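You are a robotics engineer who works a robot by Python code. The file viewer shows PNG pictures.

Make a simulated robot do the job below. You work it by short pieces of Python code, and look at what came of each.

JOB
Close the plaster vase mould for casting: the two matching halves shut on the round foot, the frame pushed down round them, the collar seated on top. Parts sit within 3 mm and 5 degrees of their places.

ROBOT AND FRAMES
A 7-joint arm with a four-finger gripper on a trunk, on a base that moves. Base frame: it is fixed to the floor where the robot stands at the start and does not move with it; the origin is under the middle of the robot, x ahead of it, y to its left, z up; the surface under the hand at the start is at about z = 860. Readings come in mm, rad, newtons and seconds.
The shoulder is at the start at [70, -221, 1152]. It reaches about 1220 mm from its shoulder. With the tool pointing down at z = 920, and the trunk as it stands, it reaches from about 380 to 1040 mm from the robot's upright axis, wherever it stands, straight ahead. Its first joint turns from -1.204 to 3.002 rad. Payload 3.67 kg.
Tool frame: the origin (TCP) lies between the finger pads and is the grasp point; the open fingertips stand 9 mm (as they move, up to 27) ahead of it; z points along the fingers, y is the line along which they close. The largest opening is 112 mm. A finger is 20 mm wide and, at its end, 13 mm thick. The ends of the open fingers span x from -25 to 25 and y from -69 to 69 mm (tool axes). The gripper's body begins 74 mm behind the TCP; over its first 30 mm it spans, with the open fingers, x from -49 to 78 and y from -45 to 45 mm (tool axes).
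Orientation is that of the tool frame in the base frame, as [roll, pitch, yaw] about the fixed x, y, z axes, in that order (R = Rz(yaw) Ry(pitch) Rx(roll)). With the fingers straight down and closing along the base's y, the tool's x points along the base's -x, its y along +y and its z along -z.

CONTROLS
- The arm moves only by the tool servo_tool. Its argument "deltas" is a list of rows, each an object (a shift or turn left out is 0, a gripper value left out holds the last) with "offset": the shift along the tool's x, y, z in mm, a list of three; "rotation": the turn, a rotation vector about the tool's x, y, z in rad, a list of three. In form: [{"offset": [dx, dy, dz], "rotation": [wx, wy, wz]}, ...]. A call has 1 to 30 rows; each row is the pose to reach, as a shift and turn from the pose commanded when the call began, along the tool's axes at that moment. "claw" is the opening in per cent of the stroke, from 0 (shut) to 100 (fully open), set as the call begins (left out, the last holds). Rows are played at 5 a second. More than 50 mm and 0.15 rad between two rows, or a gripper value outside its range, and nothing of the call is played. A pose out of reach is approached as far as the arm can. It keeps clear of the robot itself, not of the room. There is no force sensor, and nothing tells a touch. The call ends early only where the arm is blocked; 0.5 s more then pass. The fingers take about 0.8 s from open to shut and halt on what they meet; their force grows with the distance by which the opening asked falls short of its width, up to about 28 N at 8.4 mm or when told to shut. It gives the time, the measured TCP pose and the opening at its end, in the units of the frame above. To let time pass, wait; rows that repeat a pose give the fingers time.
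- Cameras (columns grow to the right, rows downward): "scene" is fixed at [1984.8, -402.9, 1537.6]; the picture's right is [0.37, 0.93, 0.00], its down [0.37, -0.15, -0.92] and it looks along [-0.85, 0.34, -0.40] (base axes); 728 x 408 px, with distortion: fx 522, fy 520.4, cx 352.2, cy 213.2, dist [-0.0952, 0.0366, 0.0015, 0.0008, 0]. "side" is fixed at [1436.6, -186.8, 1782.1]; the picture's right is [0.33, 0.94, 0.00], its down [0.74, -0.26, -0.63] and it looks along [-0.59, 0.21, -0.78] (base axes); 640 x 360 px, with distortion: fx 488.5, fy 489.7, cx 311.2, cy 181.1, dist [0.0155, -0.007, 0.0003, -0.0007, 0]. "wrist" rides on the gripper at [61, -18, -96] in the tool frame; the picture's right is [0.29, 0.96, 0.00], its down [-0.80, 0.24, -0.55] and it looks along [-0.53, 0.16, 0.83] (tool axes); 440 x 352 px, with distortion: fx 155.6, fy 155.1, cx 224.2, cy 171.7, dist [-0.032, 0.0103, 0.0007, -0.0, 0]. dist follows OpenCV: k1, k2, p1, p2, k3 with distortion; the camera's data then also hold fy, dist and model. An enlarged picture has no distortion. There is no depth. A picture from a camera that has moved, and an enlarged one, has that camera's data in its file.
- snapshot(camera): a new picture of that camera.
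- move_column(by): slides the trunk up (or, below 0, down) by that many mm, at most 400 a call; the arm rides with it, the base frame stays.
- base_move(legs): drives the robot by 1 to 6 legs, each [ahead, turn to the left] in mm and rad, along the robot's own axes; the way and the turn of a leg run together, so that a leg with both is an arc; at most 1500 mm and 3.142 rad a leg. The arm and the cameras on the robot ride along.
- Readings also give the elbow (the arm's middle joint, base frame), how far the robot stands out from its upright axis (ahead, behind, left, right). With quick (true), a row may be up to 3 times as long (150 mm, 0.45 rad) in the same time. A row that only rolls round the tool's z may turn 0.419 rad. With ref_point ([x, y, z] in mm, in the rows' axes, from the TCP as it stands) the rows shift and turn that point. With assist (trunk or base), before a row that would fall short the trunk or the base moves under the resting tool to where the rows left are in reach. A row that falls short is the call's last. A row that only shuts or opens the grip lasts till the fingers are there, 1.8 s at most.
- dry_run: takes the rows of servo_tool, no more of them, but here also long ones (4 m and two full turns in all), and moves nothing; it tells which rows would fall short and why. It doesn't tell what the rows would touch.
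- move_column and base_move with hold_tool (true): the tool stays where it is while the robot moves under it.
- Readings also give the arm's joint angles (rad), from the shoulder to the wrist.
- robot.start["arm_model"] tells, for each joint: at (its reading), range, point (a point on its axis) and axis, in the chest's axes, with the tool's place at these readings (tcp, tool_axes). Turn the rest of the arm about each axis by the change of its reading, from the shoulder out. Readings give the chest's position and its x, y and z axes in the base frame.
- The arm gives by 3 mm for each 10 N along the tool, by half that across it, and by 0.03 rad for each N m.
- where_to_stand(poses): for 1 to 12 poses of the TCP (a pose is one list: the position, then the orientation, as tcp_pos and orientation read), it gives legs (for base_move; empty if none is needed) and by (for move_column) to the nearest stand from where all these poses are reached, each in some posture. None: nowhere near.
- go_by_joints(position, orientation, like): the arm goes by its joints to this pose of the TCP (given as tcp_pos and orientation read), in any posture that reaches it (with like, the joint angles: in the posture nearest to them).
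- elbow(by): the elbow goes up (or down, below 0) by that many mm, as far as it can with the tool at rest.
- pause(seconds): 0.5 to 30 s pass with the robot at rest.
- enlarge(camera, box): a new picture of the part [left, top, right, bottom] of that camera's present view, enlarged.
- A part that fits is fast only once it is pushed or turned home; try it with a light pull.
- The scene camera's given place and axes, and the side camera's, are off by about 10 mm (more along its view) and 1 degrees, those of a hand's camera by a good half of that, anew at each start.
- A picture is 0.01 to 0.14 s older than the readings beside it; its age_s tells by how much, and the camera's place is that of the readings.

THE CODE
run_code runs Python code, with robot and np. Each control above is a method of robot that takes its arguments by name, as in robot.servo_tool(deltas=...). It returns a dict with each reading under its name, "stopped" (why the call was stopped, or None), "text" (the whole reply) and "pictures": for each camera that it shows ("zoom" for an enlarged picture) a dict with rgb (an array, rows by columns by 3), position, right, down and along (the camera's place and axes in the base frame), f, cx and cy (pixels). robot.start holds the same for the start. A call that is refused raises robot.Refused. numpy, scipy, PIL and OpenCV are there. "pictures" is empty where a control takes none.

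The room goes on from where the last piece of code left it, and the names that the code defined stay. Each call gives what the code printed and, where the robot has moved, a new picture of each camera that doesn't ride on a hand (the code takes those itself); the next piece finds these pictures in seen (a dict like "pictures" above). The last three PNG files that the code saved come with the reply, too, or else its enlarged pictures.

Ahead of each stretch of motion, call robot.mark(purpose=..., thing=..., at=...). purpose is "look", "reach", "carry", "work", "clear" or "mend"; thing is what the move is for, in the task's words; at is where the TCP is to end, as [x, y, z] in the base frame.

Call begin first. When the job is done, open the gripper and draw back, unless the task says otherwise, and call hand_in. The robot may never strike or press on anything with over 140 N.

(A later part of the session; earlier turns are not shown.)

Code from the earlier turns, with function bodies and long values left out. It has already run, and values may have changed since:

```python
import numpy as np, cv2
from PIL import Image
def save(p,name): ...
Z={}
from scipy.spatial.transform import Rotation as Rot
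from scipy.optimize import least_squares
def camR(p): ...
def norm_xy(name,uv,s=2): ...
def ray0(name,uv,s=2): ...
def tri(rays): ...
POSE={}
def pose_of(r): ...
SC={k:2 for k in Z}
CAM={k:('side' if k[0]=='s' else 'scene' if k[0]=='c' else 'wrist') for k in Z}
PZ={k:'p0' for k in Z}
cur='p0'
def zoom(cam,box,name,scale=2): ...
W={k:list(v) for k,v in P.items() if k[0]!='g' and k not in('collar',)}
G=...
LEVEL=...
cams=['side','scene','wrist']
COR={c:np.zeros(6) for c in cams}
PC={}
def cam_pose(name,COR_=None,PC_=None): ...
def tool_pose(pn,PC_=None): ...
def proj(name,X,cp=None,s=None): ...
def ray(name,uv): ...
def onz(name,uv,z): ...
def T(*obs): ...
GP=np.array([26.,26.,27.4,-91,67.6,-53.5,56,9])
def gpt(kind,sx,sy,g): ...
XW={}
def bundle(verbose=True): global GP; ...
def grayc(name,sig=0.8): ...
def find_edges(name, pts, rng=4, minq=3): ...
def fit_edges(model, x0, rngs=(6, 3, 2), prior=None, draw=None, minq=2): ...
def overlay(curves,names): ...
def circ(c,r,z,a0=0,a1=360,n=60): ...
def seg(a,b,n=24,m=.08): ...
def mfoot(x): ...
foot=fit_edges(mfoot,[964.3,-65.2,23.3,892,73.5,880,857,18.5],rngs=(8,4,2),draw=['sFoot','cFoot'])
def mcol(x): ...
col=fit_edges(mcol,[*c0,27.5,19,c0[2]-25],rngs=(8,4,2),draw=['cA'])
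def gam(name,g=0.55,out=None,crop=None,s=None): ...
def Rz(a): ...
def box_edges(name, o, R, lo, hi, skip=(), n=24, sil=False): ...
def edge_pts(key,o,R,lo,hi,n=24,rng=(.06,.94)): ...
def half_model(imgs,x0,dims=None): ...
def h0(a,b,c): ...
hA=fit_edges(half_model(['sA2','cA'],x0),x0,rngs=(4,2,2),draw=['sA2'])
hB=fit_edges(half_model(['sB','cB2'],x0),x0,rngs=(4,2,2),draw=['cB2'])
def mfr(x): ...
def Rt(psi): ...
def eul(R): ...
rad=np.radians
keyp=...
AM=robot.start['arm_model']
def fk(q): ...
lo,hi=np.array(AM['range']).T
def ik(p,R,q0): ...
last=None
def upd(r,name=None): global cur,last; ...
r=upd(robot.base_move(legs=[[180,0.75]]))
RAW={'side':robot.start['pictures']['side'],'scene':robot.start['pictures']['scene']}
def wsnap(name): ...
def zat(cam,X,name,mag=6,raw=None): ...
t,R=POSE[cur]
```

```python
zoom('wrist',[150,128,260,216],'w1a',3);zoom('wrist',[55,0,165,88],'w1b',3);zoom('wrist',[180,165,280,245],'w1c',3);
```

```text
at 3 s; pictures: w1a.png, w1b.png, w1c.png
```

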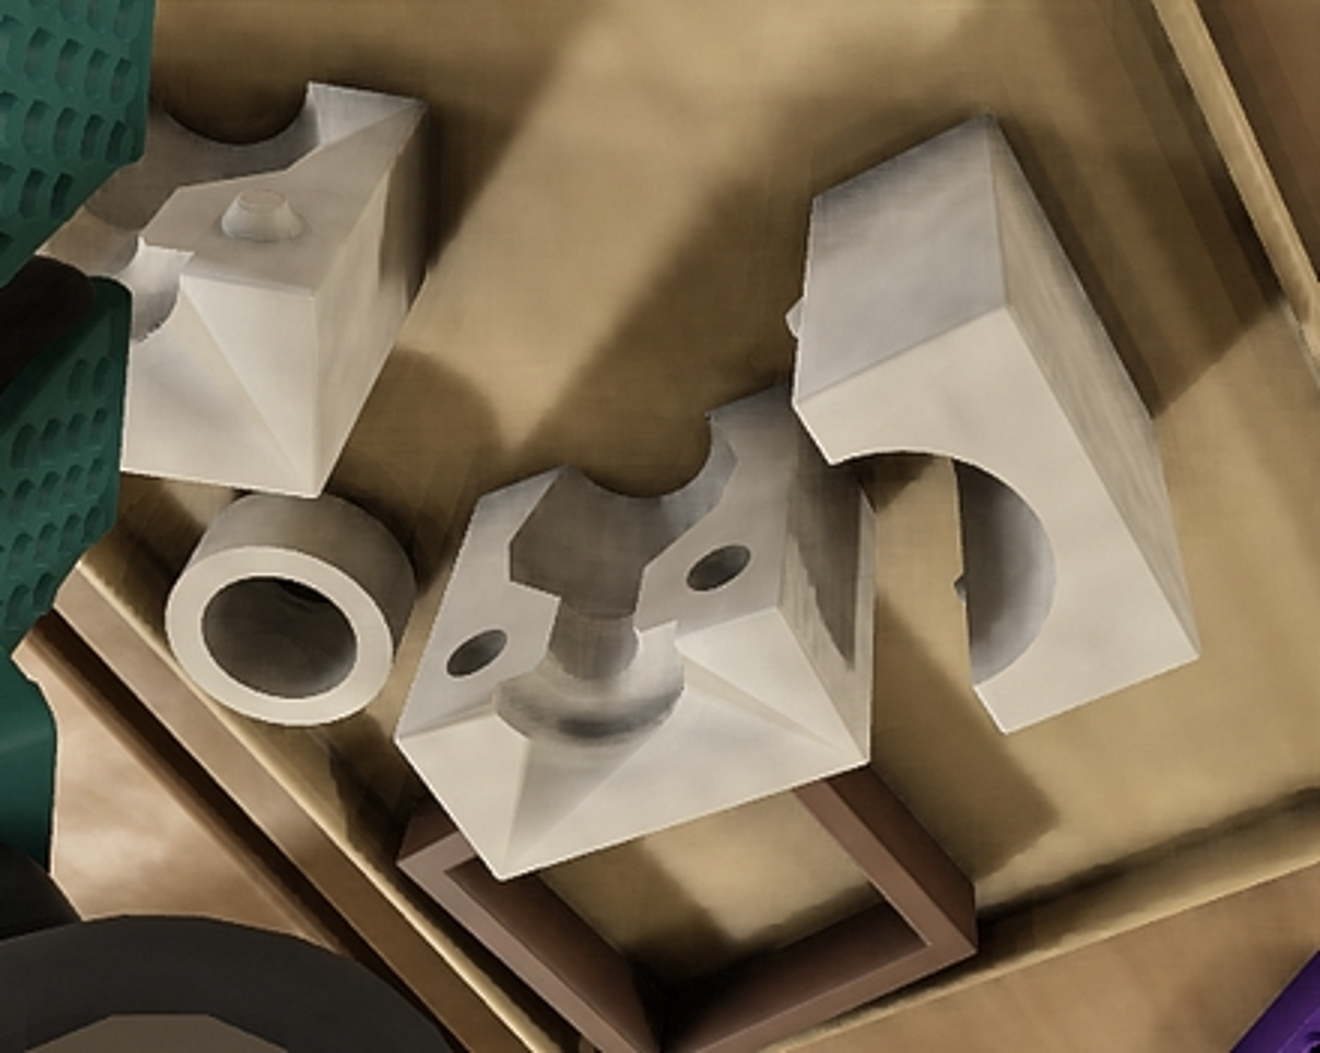

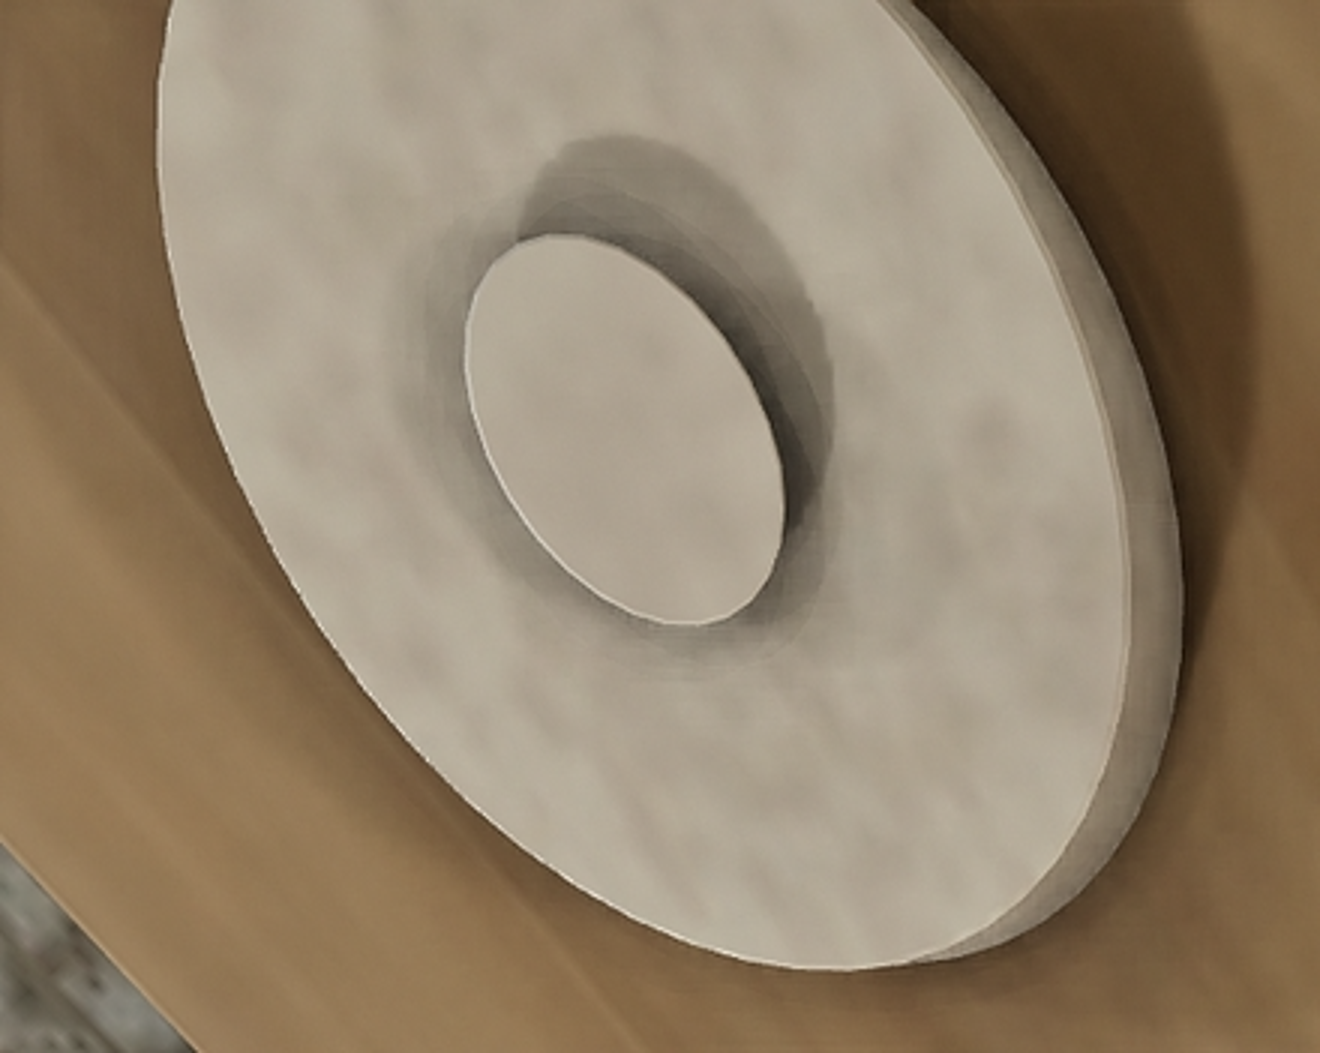

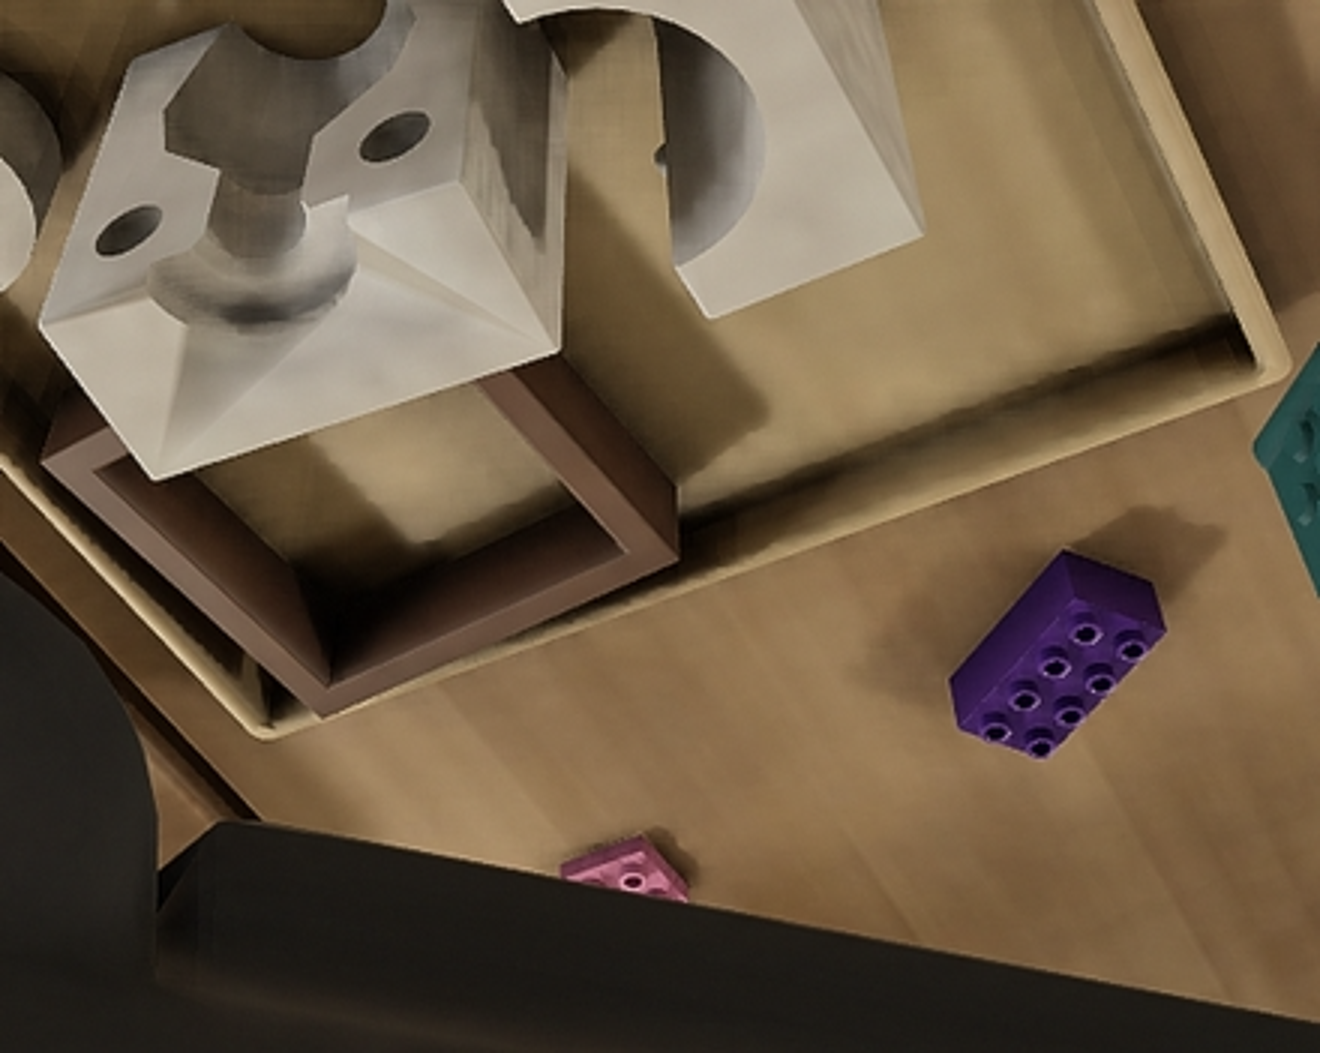

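```python
def circle_center_px(name,c,r,z):
    x=fit_edges(lambda x:[(name,circ(x[:2],x[2],z))],[c[0],c[1],r],rngs=(10,5,2))
    return tuple(proj(name,[x[0],x[1],z]))
for k,uv in dict(A1=(317,293),A2=(318,498),B1=(777,606),B2=(869,764),B3=(501,882),B4=(395,742),Bs1=(718,568),Bs2=(476,653),C1=(1006,307),C2=(1200,657),C3=(1005,734),C4=(793,402),F3=(397,862),F3i=(444,870),F1=(977,953),F1i=(931,947)).items():W[k].append(('w1a',uv))
W['F2'].append(('w1c',(323,717)));W['F2i'].append(('w1c',(330,686)))
W['boss']=[(n,circle_center_px(n,foot[:2],23.85,foot[3])) for n in('sFoot','cFoot','w0a','w1b')]
W['col']=[(n,circle_center_px(n,col[:2],20,col[2])) for n in('sCol','cA','w1a')]
print(W['boss'],W['col'])
GP=np.r_[GP[:8],18,44,-140,-90]
def gpt(kind,sx,sy,g):
    if kind=='p':return np.array([sx*g[0],sy*g[2],g[3]])
    if kind=='d':return np.array([sx*g[1],sy*g[4],g[5]])
    if kind=='su':return np.array([sx*g[8],sy*g[9],g[10]])
    if kind=='sl':return np.array([sx*g[8],sy*g[9],g[11]])
    return np.array([sx,sy*g[6],g[7]])
G+=[('sG1','su',1,-1,(538,161)),('sG1','su',-1,-1,(684,205)),('sG1','sl',1,-1,(525,301)),('sG1','sl',-1,-1,(665,345)),
('cG1','su',1,-1,(588,73)),('cG1','su',-1,-1,(749,88)),('cG1','sl',1,-1,(584,264)),('cG1','sl',-1,-1,(743,281)),
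('cG1','d',-1,-1,(720,523)),('cG1','d',-1,1,(931,386)),('sG1','d',-1,-1,(627,565))]
def bundle(verbose=True):
    global GP
    ng=len(GP)
    names=list(W);pns=sorted({PZ[o[0]] for v in W.values() for o in v if CAM[o[0]]=='wrist'}|{PZ[g[0]] for g in G})
    for k in names:
        if k not in XW: XW[k]=T(*W[k])[0]
    x0=np.concatenate([COR[c] for c in cams]+[GP]+[PC.get(p,np.zeros(6)) for p in pns]+[XW[k] for k in names])
    imgs={o[0] for v in W.values() for o in v}|{g[0] for g in G}
    def unpack(x):
        C={c:x[6*i:6*i+6] for i,c in enumerate(cams)};g=x[18:18+ng];n=18+ng
        D={p:x[n+6*i:n+6*i+6] for i,p in enumerate(pns)};n+=6*len(pns)
        return C,g,D,{k:x[n+3*i:n+3*i+3] for i,k in enumerate(names)}
    def res(x,lab=None):
        C,g,D,X=unpack(x);cp={n:cam_pose(n,C,D) for n in imgs};tp={p:tool_pose(p,D) for p in pns};r=[]
        for k in names:
            for n,uv in W[k]:
                e=(proj(n,X[k],cp[n])-uv);r+=list(e/(2.5 if CAM[n]=='wrist' else 1.2))
                if lab is not None:lab.append((k,n,e))
        for n,kind,sx,sy,uv in G:
            t,R=tp[PZ[n]];e=proj(n,t+R@gpt(kind,sx,sy,g),cp[n])-uv
            r+=list(e/((8. if kind=='t' else 4.) if CAM[n]=='wrist' else (4. if kind=='t' else 1.2)))
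            if lab is not None:lab.append(((kind,sx,sy),n,e))
        for c in cams:
            s=(6,.01) if c=='wrist' else (10,.017)
            r+=list(C[c][:3]/s[0])+list(C[c][3:]/s[1])
        for p in pns:r+=list(D[p][:3]/.4)+list(D[p][3:]/.002)
        r+=[(g[6]-56)/.5,(g[7]-9)/.5]
        for L in LEVEL:
            z=np.array([X[k][2] for k in L]);r+=list((z-z.mean())/.3)
        return np.array(r)
    s=least_squares(res,x0,x_scale='jac',loss='soft_l1',f_scale=2,max_nfev=30)
    C,g,D,X=unpack(s.x);COR.update(C);GP=g;PC.update(D);XW.update(X)
    lab=[];res(s.x,lab)
    if verbose:
        print('cost',s.cost,'n',len(s.fun)-len(s.x))
        for c in cams:print(c,COR[c][:3],np.degrees(COR[c][3:]))
        print('GP',GP)
        for p in pns:print(p,PC[p][:3],np.degrees(PC[p][3:]))
        for l in lab:
            if np.linalg.norm(l[2])>4:print(l)
        cov=np.linalg.inv(s.jac.T@s.jac);i=18+ng+6*len(pns)+3*names.index('boss');print('boss',XW['boss'],np.sqrt(np.diag(cov)[i:i+3]))
bundle()
for k in['A1','A2','A3','A4','A3b','B1','B3','col']:print(k,XW[k])
```

```text
fit [964.27 -65.39  23.85] med 0.23 n 60
fit [964.04 -65.07  23.85] med 0.24 n 60
fit [965.34 -64.71  23.94] med 0.16 n 53
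fit [965.31 -67.11  23.99] med 0.03 n 60
fit [1082.93  263.55   19.95] med 0.01 n 56
fit [1082.89  263.48   19.94] med 0.02 n 54
fit [1082.97  262.15   19.81] med 0.05 n 60
[('sFoot', (np.float64(601.5207524396242), np.float64(319.65740423413655))), ('cFoot', (np.float64(704.3848302182059), np.float64(311.8254532589337))), ('w0a', (np.float64(581.9144730278775), np.float64(896.9838829796645))), ('w1b', (np.float64(626.3304093671937), np.float64(438.98511383107586)))] [('sCol', (np.float64(666.2866715488117), np.float64(318.0425834244319))), ('cA', (np.float64(1080.5368206059093), np.float64(522.8375948199662))), ('w1a', (np.float64(279.09156872243295), np.float64(638.2452657524736)))]
cost 37.91123943479014 n 194
side [-0.07  3.75  3.69] [ 0.1  -0.16  0.32]
scene [-4.06 -0.22 -1.76] [-0.37 -0.33  0.04]
wrist [-2.73 -0.91 -7.11] [-0.18 -0.36 -0.14]
GP [  25.59   25.77   28.09  -77.07   69.2   -39.21   56.09    9.02   18.97   40.68 -128.28  -86.23]
p0 [-0.05  0.03  0.17] [-0.03  0.04  0.04]
p1 [ 0.05 -0.02 -0.17] [ 0.03 -0.06  0.02]
('C4', 'w0c', array([-5.32, -1.72]))
(('t', 25, 1), 'w0a', array([ 1.77, -5.84]))
(('t', 25, -1), 'w0b', array([ 1.12, -3.86]))
boss [965.79 -64.82 893.85] [0.71 0.52 0.91]
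A1 [973.64 174.29 963.87]
A2 [1004.02  210.75  963.95]
A3 [1075.9   150.27  964.1 ]
A4 [1046.46  114.15  963.94]
A3b [1076.81  150.    865.02]
B1 [937.1  280.66 964.  ]
B3 [1036.89  315.14  964.09]
col [1083.74  263.34  898.51]
at 3 s; pictures: none, as the robot has not moved
```

```python
DIM=(95,47.5,100)
def refit():
    global hA,hB,foot,col
    hA=fit_edges(half_model(['sA2','cA'],hA,DIM),hA[:4],rngs=(6,3,2))
    hB=fit_edges(half_model(['sB','cB2','w1a'],hB,DIM),hB[:4],rngs=(6,3,2))
    foot=fit_edges(mfoot,foot,rngs=(4,2));col=fit_edges(mcol,col,rngs=(4,2))
hA[:3]+=[.8,.1,1.9];hB[:3]+=[.8,-.4,1];foot[[0,1,3,5,6]]+=[1.4,.4,1.9,1.9,1.9];col[[0,1,2,5]]+=[.7,-.2,2.2,2.2]
refit()
from scipy.spatial.transform import Slerp
cmd=[POSE['p1'][0].copy(),Rt(np.arctan2(POSE['p1'][1][1,0],POSE['p1'][1][0,0]))]
def rounded(pts,rad_):
    pts=[np.asarray(p,float) for p in pts];out=[pts[0]]
    for i in range(1,len(pts)-1):
        a,b,c=pts[i-1:i+2];la,lc=np.linalg.norm(b-a),np.linalg.norm(c-b);r_=rad_[i-1] if np.ndim(rad_) else rad_
        ra=min(r_,la*(.999 if i==1 else .5));rc=min(r_,lc*(.999 if i==len(pts)-2 else .5))
        p0=b+(a-b)*ra/la;p1=b+(c-b)*rc/lc
        out+=[(1-t)**2*p0+2*t*(1-t)*b+t*t*p1 for t in np.linspace(0,1,25)]
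    out.append(pts[-1]);return np.array(out)
def plan(way,R1=None,n=None,r=40,turn=(0,1),v=40,dpsi=None):
    # way: commanded positions after the present one
    t0,R0=cmd;R1=R0 if R1 is None else R1
    Pp=rounded([t0]+list(way),r);s=np.r_[0,np.cumsum(np.linalg.norm(np.diff(Pp,axis=0),axis=1)+1e-9)];Lg=s[-1]
    rv=Rot.from_matrix(R1@R0.T).as_rotvec()
    def prof(u,a=.25):
        vm=1/(1-a);return np.where(u<a,vm*u*u/(2*a),np.where(u>1-a,1-vm*(1-u)**2/(2*a),vm*(u-a/2)))
    for N in ([n] if n else range(2,31)):
        f=prof(np.arange(0,N+1)/N);pos=np.c_[[np.interp(f*Lg,s,Pp[:,i]) for i in range(3)]].T
        u=np.clip((np.arange(0,N+1)/N-turn[0])/(turn[1]-turn[0]),0,1);g=prof(u,.15)
        if np.linalg.norm(np.diff(pos,axis=0),axis=1).max()<=v and np.diff(g).max()*np.linalg.norm(rv)<=.145:break
    return [(p,Rot.from_rotvec(rv*k).as_matrix()@R0) for p,k in zip(pos[1:],g[1:])]
def rows(poses):
    t0,R0=cmd
    return [{'offset':[float(a) for a in R0.T@(p-t0)],'rotation':[float(a) for a in Rot.from_matrix(R0.T@R).as_rotvec()]} for p,R in poses]
def go(poses,claw=None):
    d=rows(poses);kw={} if claw is None else {'claw':float(claw)}
    r=robot.servo_tool(deltas=d,**kw);cmd[0],cmd[1]=poses[-1][0].copy(),poses[-1][1].copy();upd(r)
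    t,R=POSE[cur];print('   rows',len(d),'meas-cmd',t-cmd[0],np.degrees(Rot.from_matrix(R@cmd[1].T).as_rotvec()))
    if r['stopped']:print(r['text'])
    return r
def nv(a):return np.array([np.cos(a),np.sin(a),0])
gA=np.array([hA[0],hA[1],hA[2]+80])-27*nv(hA[3]);print(gA,np.degrees(hA[3]))
pl=plan([gA+[0,0,110],gA],Rt(hA[3]),r=65,turn=(0,.6),v=36)
print(np.array([p for p,_ in pl]));print(robot.dry_run(deltas=rows(pl))['text'])
robot.mark(purpose='reach',thing='mould half with pegs',at=[float(a) for a in gA])
r=go(pl)
```

```text
fit [1009.71  144.04  864.28   -2.27] med 0.48 n 329
fit [983.93 274.16 864.15  -1.7 ] med 0.37 n 515
fit [965.48 -64.84  23.79 893.62  75.   884.   859.9   19.49] med 0.23 n 316
fit [1083.69  263.39  898.46   28.89   19.89  871.4 ] med 0.03 n 209
[1027.05  164.74  944.28] -129.95797556578637
[[ 834.05  155.71 1170.71]
 [ 847.41  156.33 1162.66]
 [ 869.66  157.37 1149.23]
 [ 898.32  158.72 1131.94]
 [ 927.25  160.07 1114.49]
 [ 956.18  161.42 1097.03]
 [ 984.63  162.75 1078.83]
 [1008.    163.85 1054.59]
 [1022.41  164.52 1024.17]
 [1027.02  164.74  991.1 ]
 [1027.05  164.74  965.09]
 [1027.05  164.74  949.48]
 [1027.05  164.74  944.28]]
every row is in reach
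p2 tcp [1027.6  163.5  943.8] psi -130.18 tilt(z axis xy, deg) [0.08 0.15] w 111.9 stopped None t 5.9
   q [2.454, 0.222, -0.393, 1.763, 0.143, -0.668, -0.674] chest [165.2, 65.3, 1151.2]
   rows 13 meas-cmd [ 0.55 -1.24 -0.48] [ 0.15 -0.08 -0.22]
at 6 s; pictures: scene, side
```

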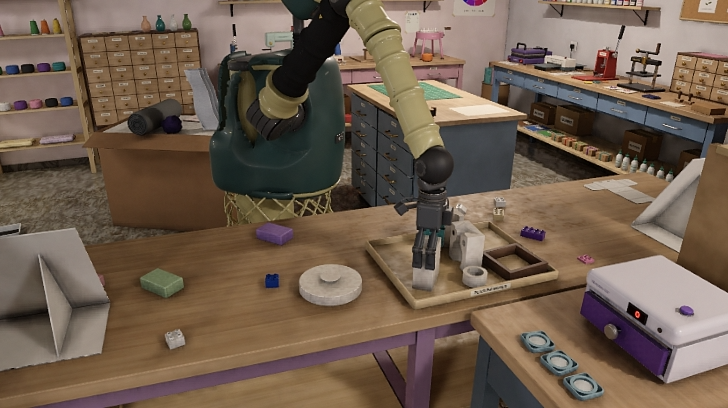

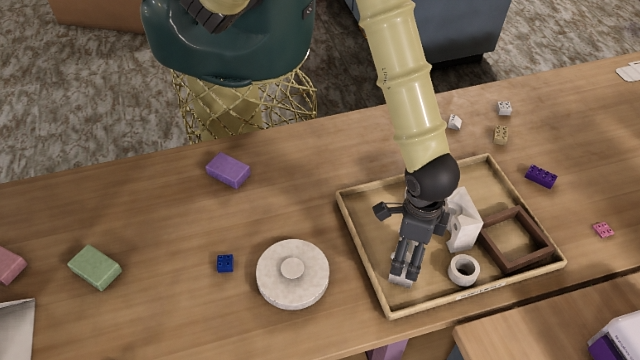

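```python
t,R=POSE[cur]
zat('side',t+R@[0,-30,-35],'sG2',3.5);zat('scene',t+R@[0,0,-35],'cG2',4.5);wsnap('w2');
```

```text
at 6 s; pictures: sG2.png, cG2.png, w2.png
```

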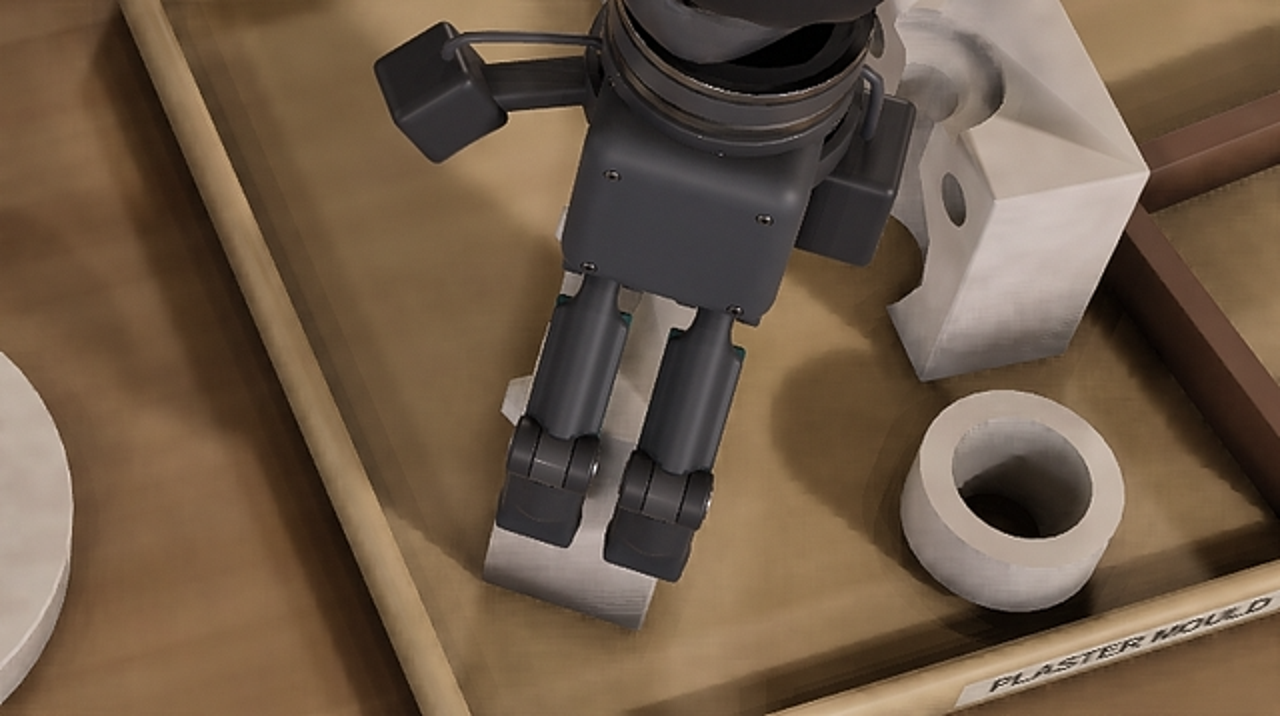

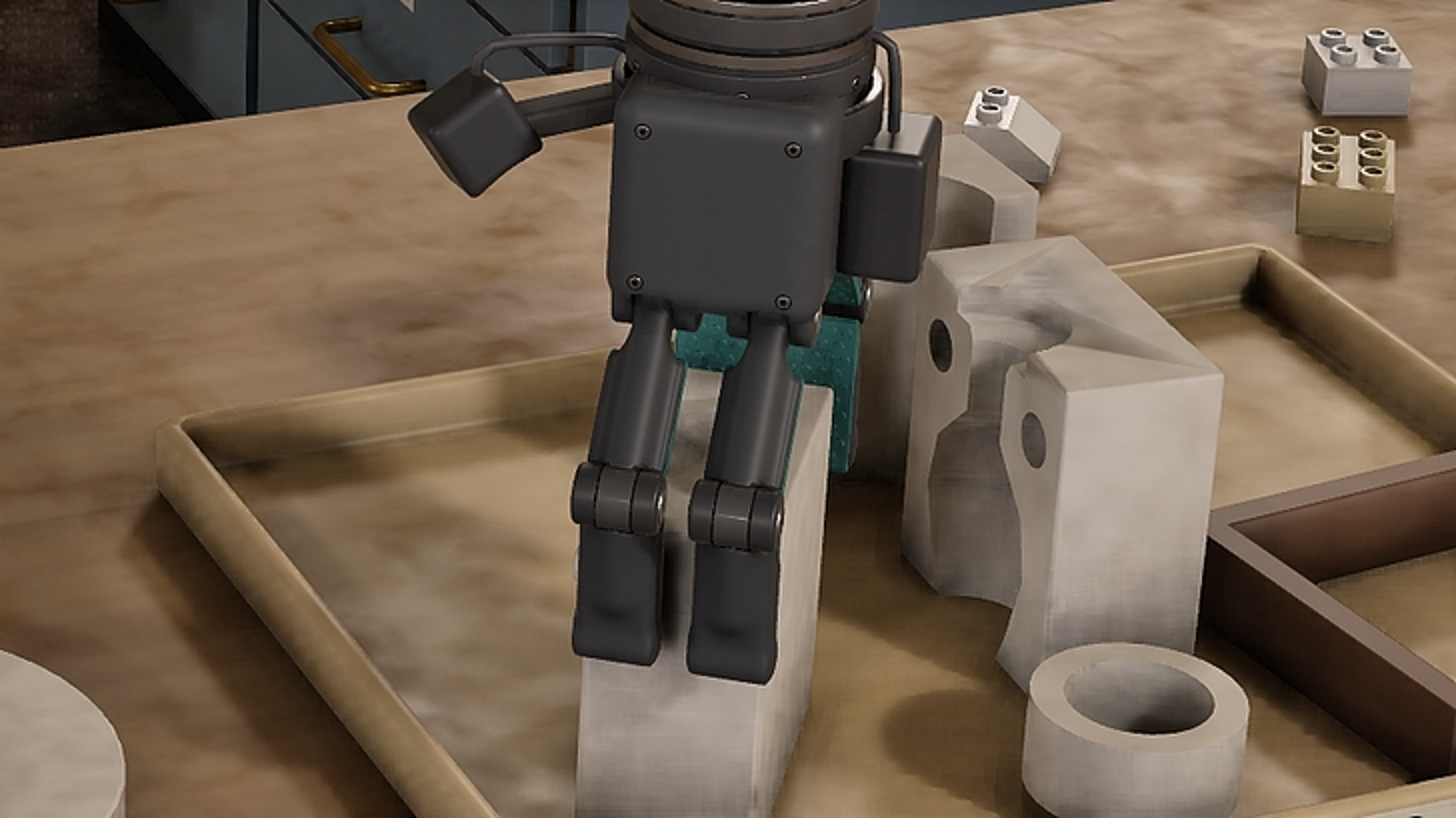

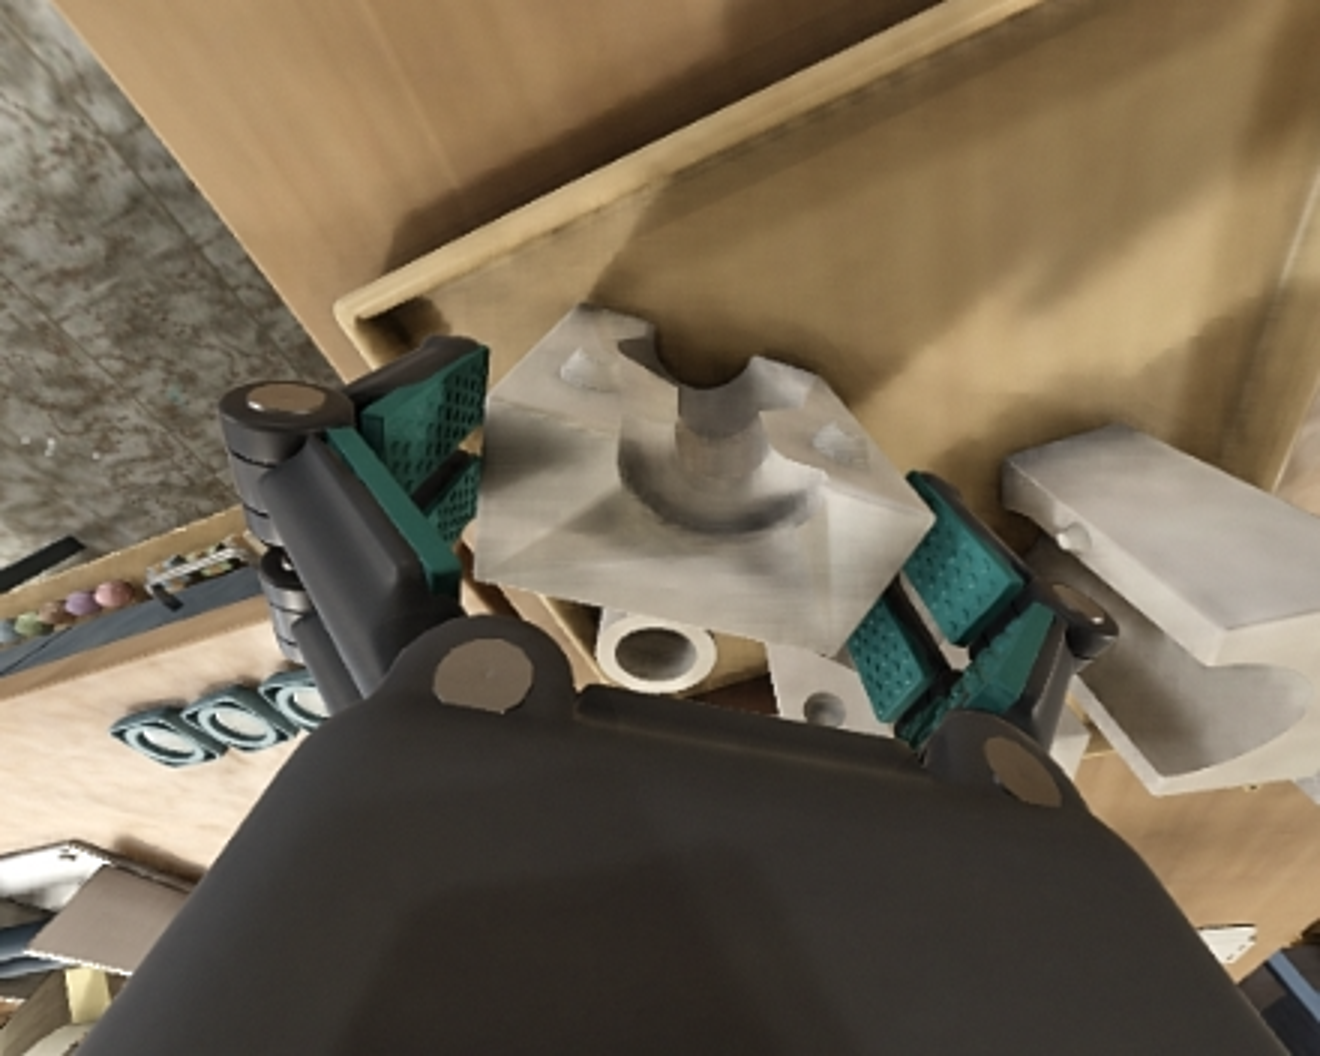

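```python
zoom('wrist',[150,92,320,228],'w2a',3);zoom('wrist',[190,180,300,268],'w2b',3)
G+=[('sG2','su',1,-1,(612,175)),('sG2','su',-1,-1,(765,219)),('sG2','sl',1,-1,(588,266)),('sG2','sl',-1,-1,(736,311)),
('cG2','su',1,-1,(643,131)),('cG2','su',-1,-1,(793,149)),('cG2','sl',1,-1,(635,282)),('cG2','sl',-1,-1,(783,302))]
for g in G[-8:]:
    t,R=tool_pose(PZ[g[0]]);print(proj(g[0],t+R@gpt(*g[1:4],GP))-g[4])
for k in['A1','A2','A3','A4','A4b']:print(k,proj('w2a',XW[k]))
print(proj('w2b',XW['col']),proj('w2b',XW['Bs2']))
```

```text
[-0.99  3.3 ]
[-2.15  3.89]
[-0.35  3.82]
[-2.47  2.64]
[-2.26  1.94]
[-2.11  2.7 ]
[-1.99  2.04]
[-2.11  1.97]
A1 [1254.32  637.56]
A2 [988.84 991.2 ]
A3 [ 78.38 797.48]
A4 [109.06 332.84]
A4b [343.97  82.38]
[344.31 465.22] [1010.43  686.83]
at 6 s; pictures: w2a.png, w2b.png
```

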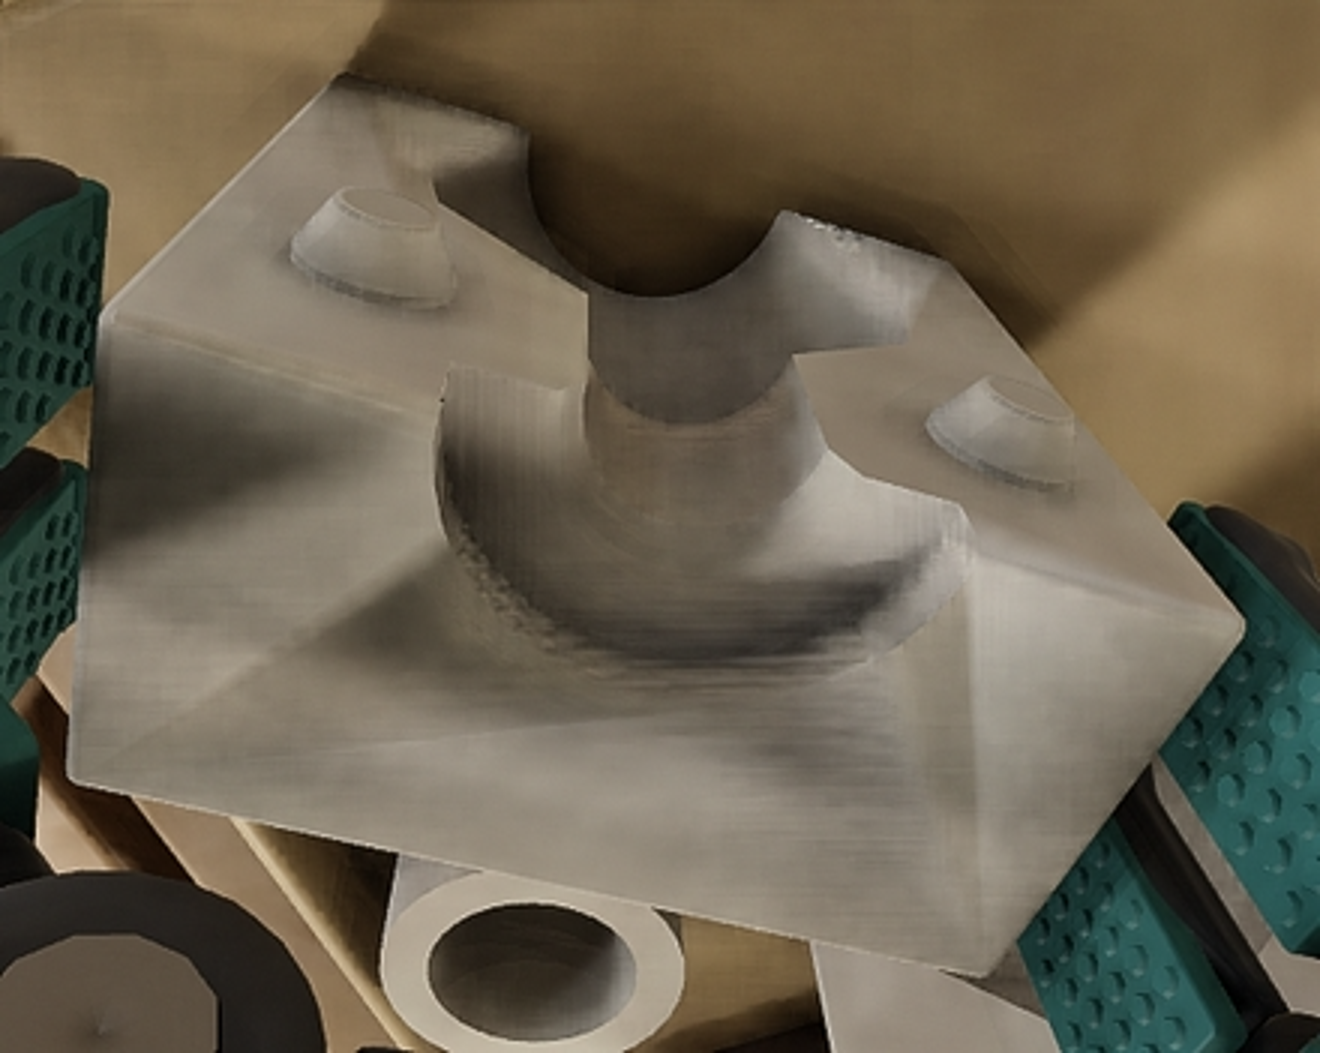

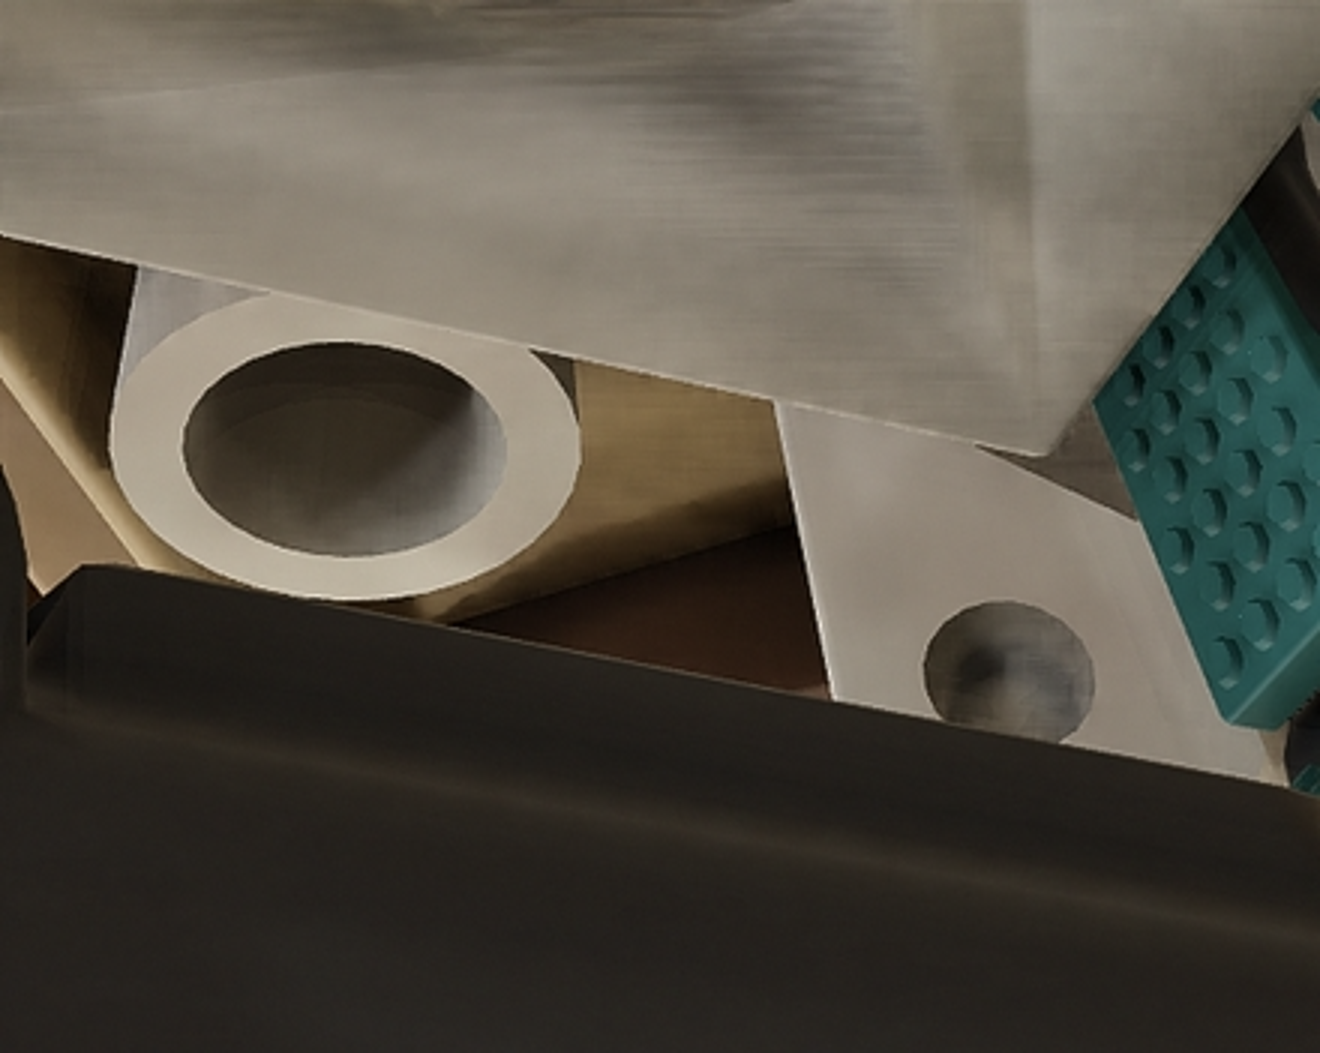

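```python
for k,uv in dict(A1=(1246,624),A2=(988,978),A3=(67,782),A4=(100,316),A4b=(340,71)).items():W[k].append(('w2a',uv))
W['col'].append(('w2b',circle_center_px('w2b',col[:2],19.9,col[2])));W['Bs2'].append(('w2b',(1009,676)))
bundle()
hA=fit_edges(half_model(['sA2','cA','w2a'],hA,DIM),hA[:4],rngs=(6,3,2))
hB=fit_edges(half_model(['sB','cB2','w1a'],hB,DIM),hB[:4],rngs=(6,3,2))
foot=fit_edges(mfoot,foot,rngs=(4,2));col=fit_edges(mcol,col,rngs=(4,2))
o=np.array(hA[:3]);RA=Rz(hA[3])
def mm(x):
    a=np.radians(np.linspace(100,260,40));c=lambda r,z:o+np.c_[r*np.cos(a),r*np.sin(a),np.full(40,z)]@RA.T
    return [('w2a',c(x[0],0)),('w2a',c(x[1],100))]
fit_edges(mm,[20,21.5],rngs=(8,4,2),draw=['w2a'])
t,R=tool_pose(cur);print('A in tool',R.T@(o-t),np.degrees(hA[3]))
robot.mark(purpose='reach',thing='mould half with pegs',at=[float(a) for a in cmd[0]])
r=go([(cmd[0],cmd[1])],claw=0)
```

```text
fit [1082.92  261.58   19.74] med 0.02 n 60
cost 46.40148922039952 n 224
side [-0.63  5.27  4.03] [ 0.17 -0.15  0.38]
scene [-5.49  1.22 -1.61] [-0.33 -0.29  0.08]
wrist [-2.77 -0.71 -6.8 ] [-0.12 -0.38 -0.11]
GP [  25.3    25.54   28.08  -76.88   69.21  -38.98   55.99    9.01   19.01   40.95 -127.97  -85.92]
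p0 [-0.06 -0.08  0.24] [-0.03  0.06  0.04]
p1 [ 0.21 -0.24 -0.37] [ 0.02 -0.03 -0.02]
p2 [-0.16  0.35  0.12] [ 0.05 -0.1  -0.1 ]
('C4', 'w0c', array([-5.13, -1.65]))
(('t', 25, 1), 'w0a', array([ 3.45, -7.78]))
(('t', 5, 1), 'w0a', array([ 0.4 , -4.67]))
(('t', -5, 1), 'w0a', array([ 2.74, -4.51]))
(('t', 25, -1), 'w0b', array([ 1.38, -5.28]))
(('t', 5, -1), 'w0b', array([-0.58, -4.36]))
(('t', -25, -1), 'cG', array([-0.16, -4.19]))
boss [965.61 -65.4  893.38] [0.5  0.38 0.81]
fit [1009.75  143.51  863.49   -2.27] med 0.5 n 460
fit [984.03 273.55 863.56  -1.7 ] med 0.46 n 530
fit [965.24 -65.39  23.79 893.09  75.02 883.5  859.42  19.46] med 0.18 n 311
fit [1083.69  263.39  898.46   28.89   19.89  869.83] med 1.0 n 92
fit [19.35 21.53] med 0.22 n 67
A in tool [27.34  0.36 80.29] -130.08822340463092
p3 tcp [1027.4  163.4  943.6] psi -130.18 tilt(z axis xy, deg) [-0.    0.23] w 96.2 stopped None t 7.4
   q [2.454, 0.222, -0.393, 1.765, 0.143, -0.668, -0.674] chest [165.3, 65.2, 1151.2]
   rows 1 meas-cmd [ 0.35 -1.34 -0.68] [ 0.23  0.   -0.22]
at 7 s; pictures: scene, side, o_w2a.png
```

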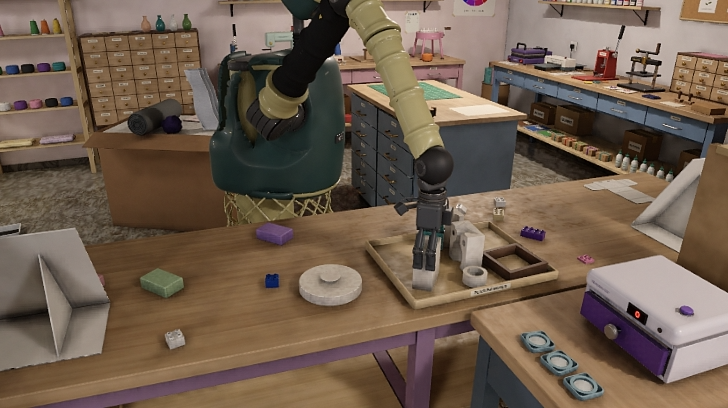

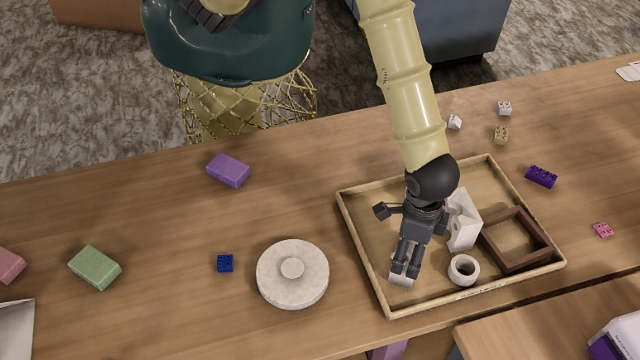

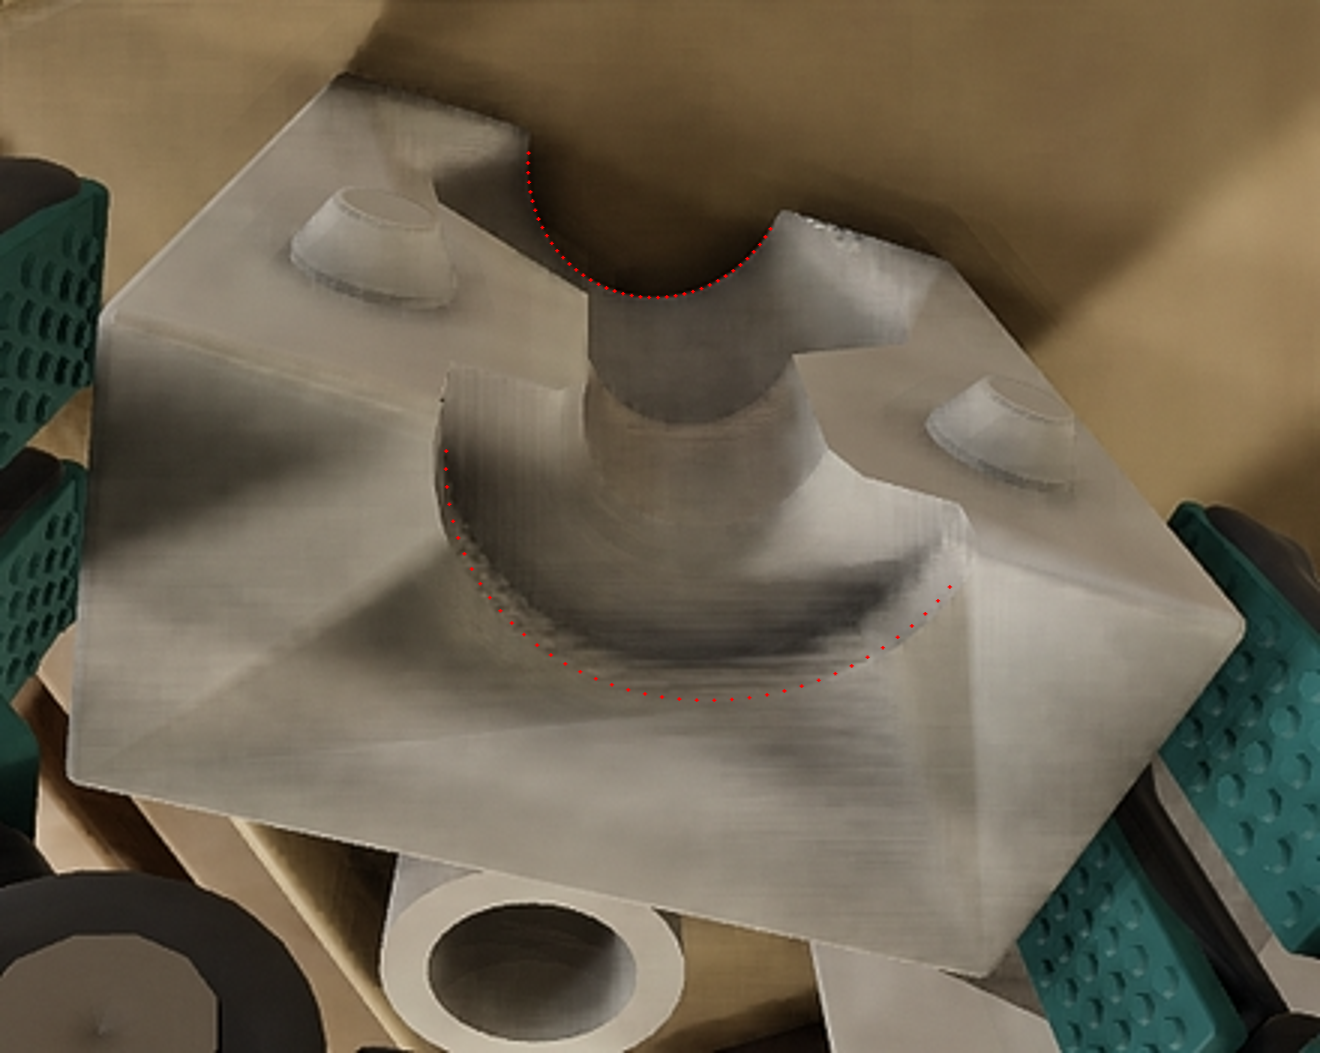

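```python
DIM=(95.6,47.8,100)
PSI=rad(82.6);nA=nv(PSI);boss=np.array([foot[0],foot[1],foot[5]])
hov=boss-(24+27.3)*nA+[0,0,80.2+5]
t0=cmd[0].copy()
pl=plan([t0+[0,0,65],[hov[0],hov[1],t0[2]+65],hov],Rt(PSI),r=[35,30],turn=(.1,.92),v=36)
print(len(pl),np.array([[*p,np.degrees(np.arctan2(R[1,0],R[0,0]))] for p,R in pl]))
dr=robot.dry_run(deltas=rows(pl))['text'];print(dr)
if 'every row' in dr:
    robot.mark(purpose='carry',thing='mould half with pegs',at=[float(a) for a in hov+24*nA-[0,0,5]])
    r=go(pl)
    zat('side',boss+[0,-15,50],'s4',4);zat('scene',boss+[0,-15,45],'c4',6);zoom('wrist',[140,62,340,222],'w4',3)
```

```text
26 [[1027.05  164.74  945.74 -129.96]
 [1027.05  164.74  950.12 -129.96]
 [1027.05  164.74  957.42 -130.16]
 [1027.05  164.74  967.65 -132.45]
 [1026.97  164.4   980.78 -137.29]
 [1025.83  159.73  995.97 -144.61]
 [1022.41  145.67 1007.07 -152.75]
 [1017.97  127.43 1009.28 -160.88]
 [1013.48  108.98 1009.28 -169.02]
 [1008.99   90.53 1009.28 -177.16]
 [1004.49   72.08 1009.28  174.71]
 [1000.     53.63 1009.28  166.57]
 [ 995.51   35.18 1009.28  158.44]
 [ 991.02   16.73 1009.28  150.3 ]
 [ 986.53   -1.72 1009.28  142.16]
 [ 982.03  -20.17 1009.28  134.03]
 [ 977.54  -38.62 1009.28  125.89]
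 [ 973.05  -57.07 1009.28  117.76]
 [ 968.56  -75.52 1009.28  109.62]
 [ 964.16  -93.6  1008.85  101.48]
 [ 960.69 -107.84 1002.86   93.45]
 [ 959.04 -114.59  991.9    87.29]
 [ 958.65 -116.21  981.84   83.68]
 [ 958.64 -116.27  974.54   82.6 ]
 [ 958.64 -116.27  970.16   82.6 ]
 [ 958.64 -116.27  968.7    82.6 ]]
every row is in reach
p4 tcp [ 959.1 -118.3  969.4] psi 82.68 tilt(z axis xy, deg) [-0.04 -0.05] w 96.2 stopped None t 12.9
   q [2.361, 0.106, -1.038, 2.016, 0.895, -0.815, 0.829] chest [165.0, 64.2, 1151.2]
   rows 26 meas-cmd [ 0.46 -2.03  0.7 ] [-0.05  0.04  0.08]
at 13 s; pictures: scene, side, s4.png, c4.png, w4.png
```

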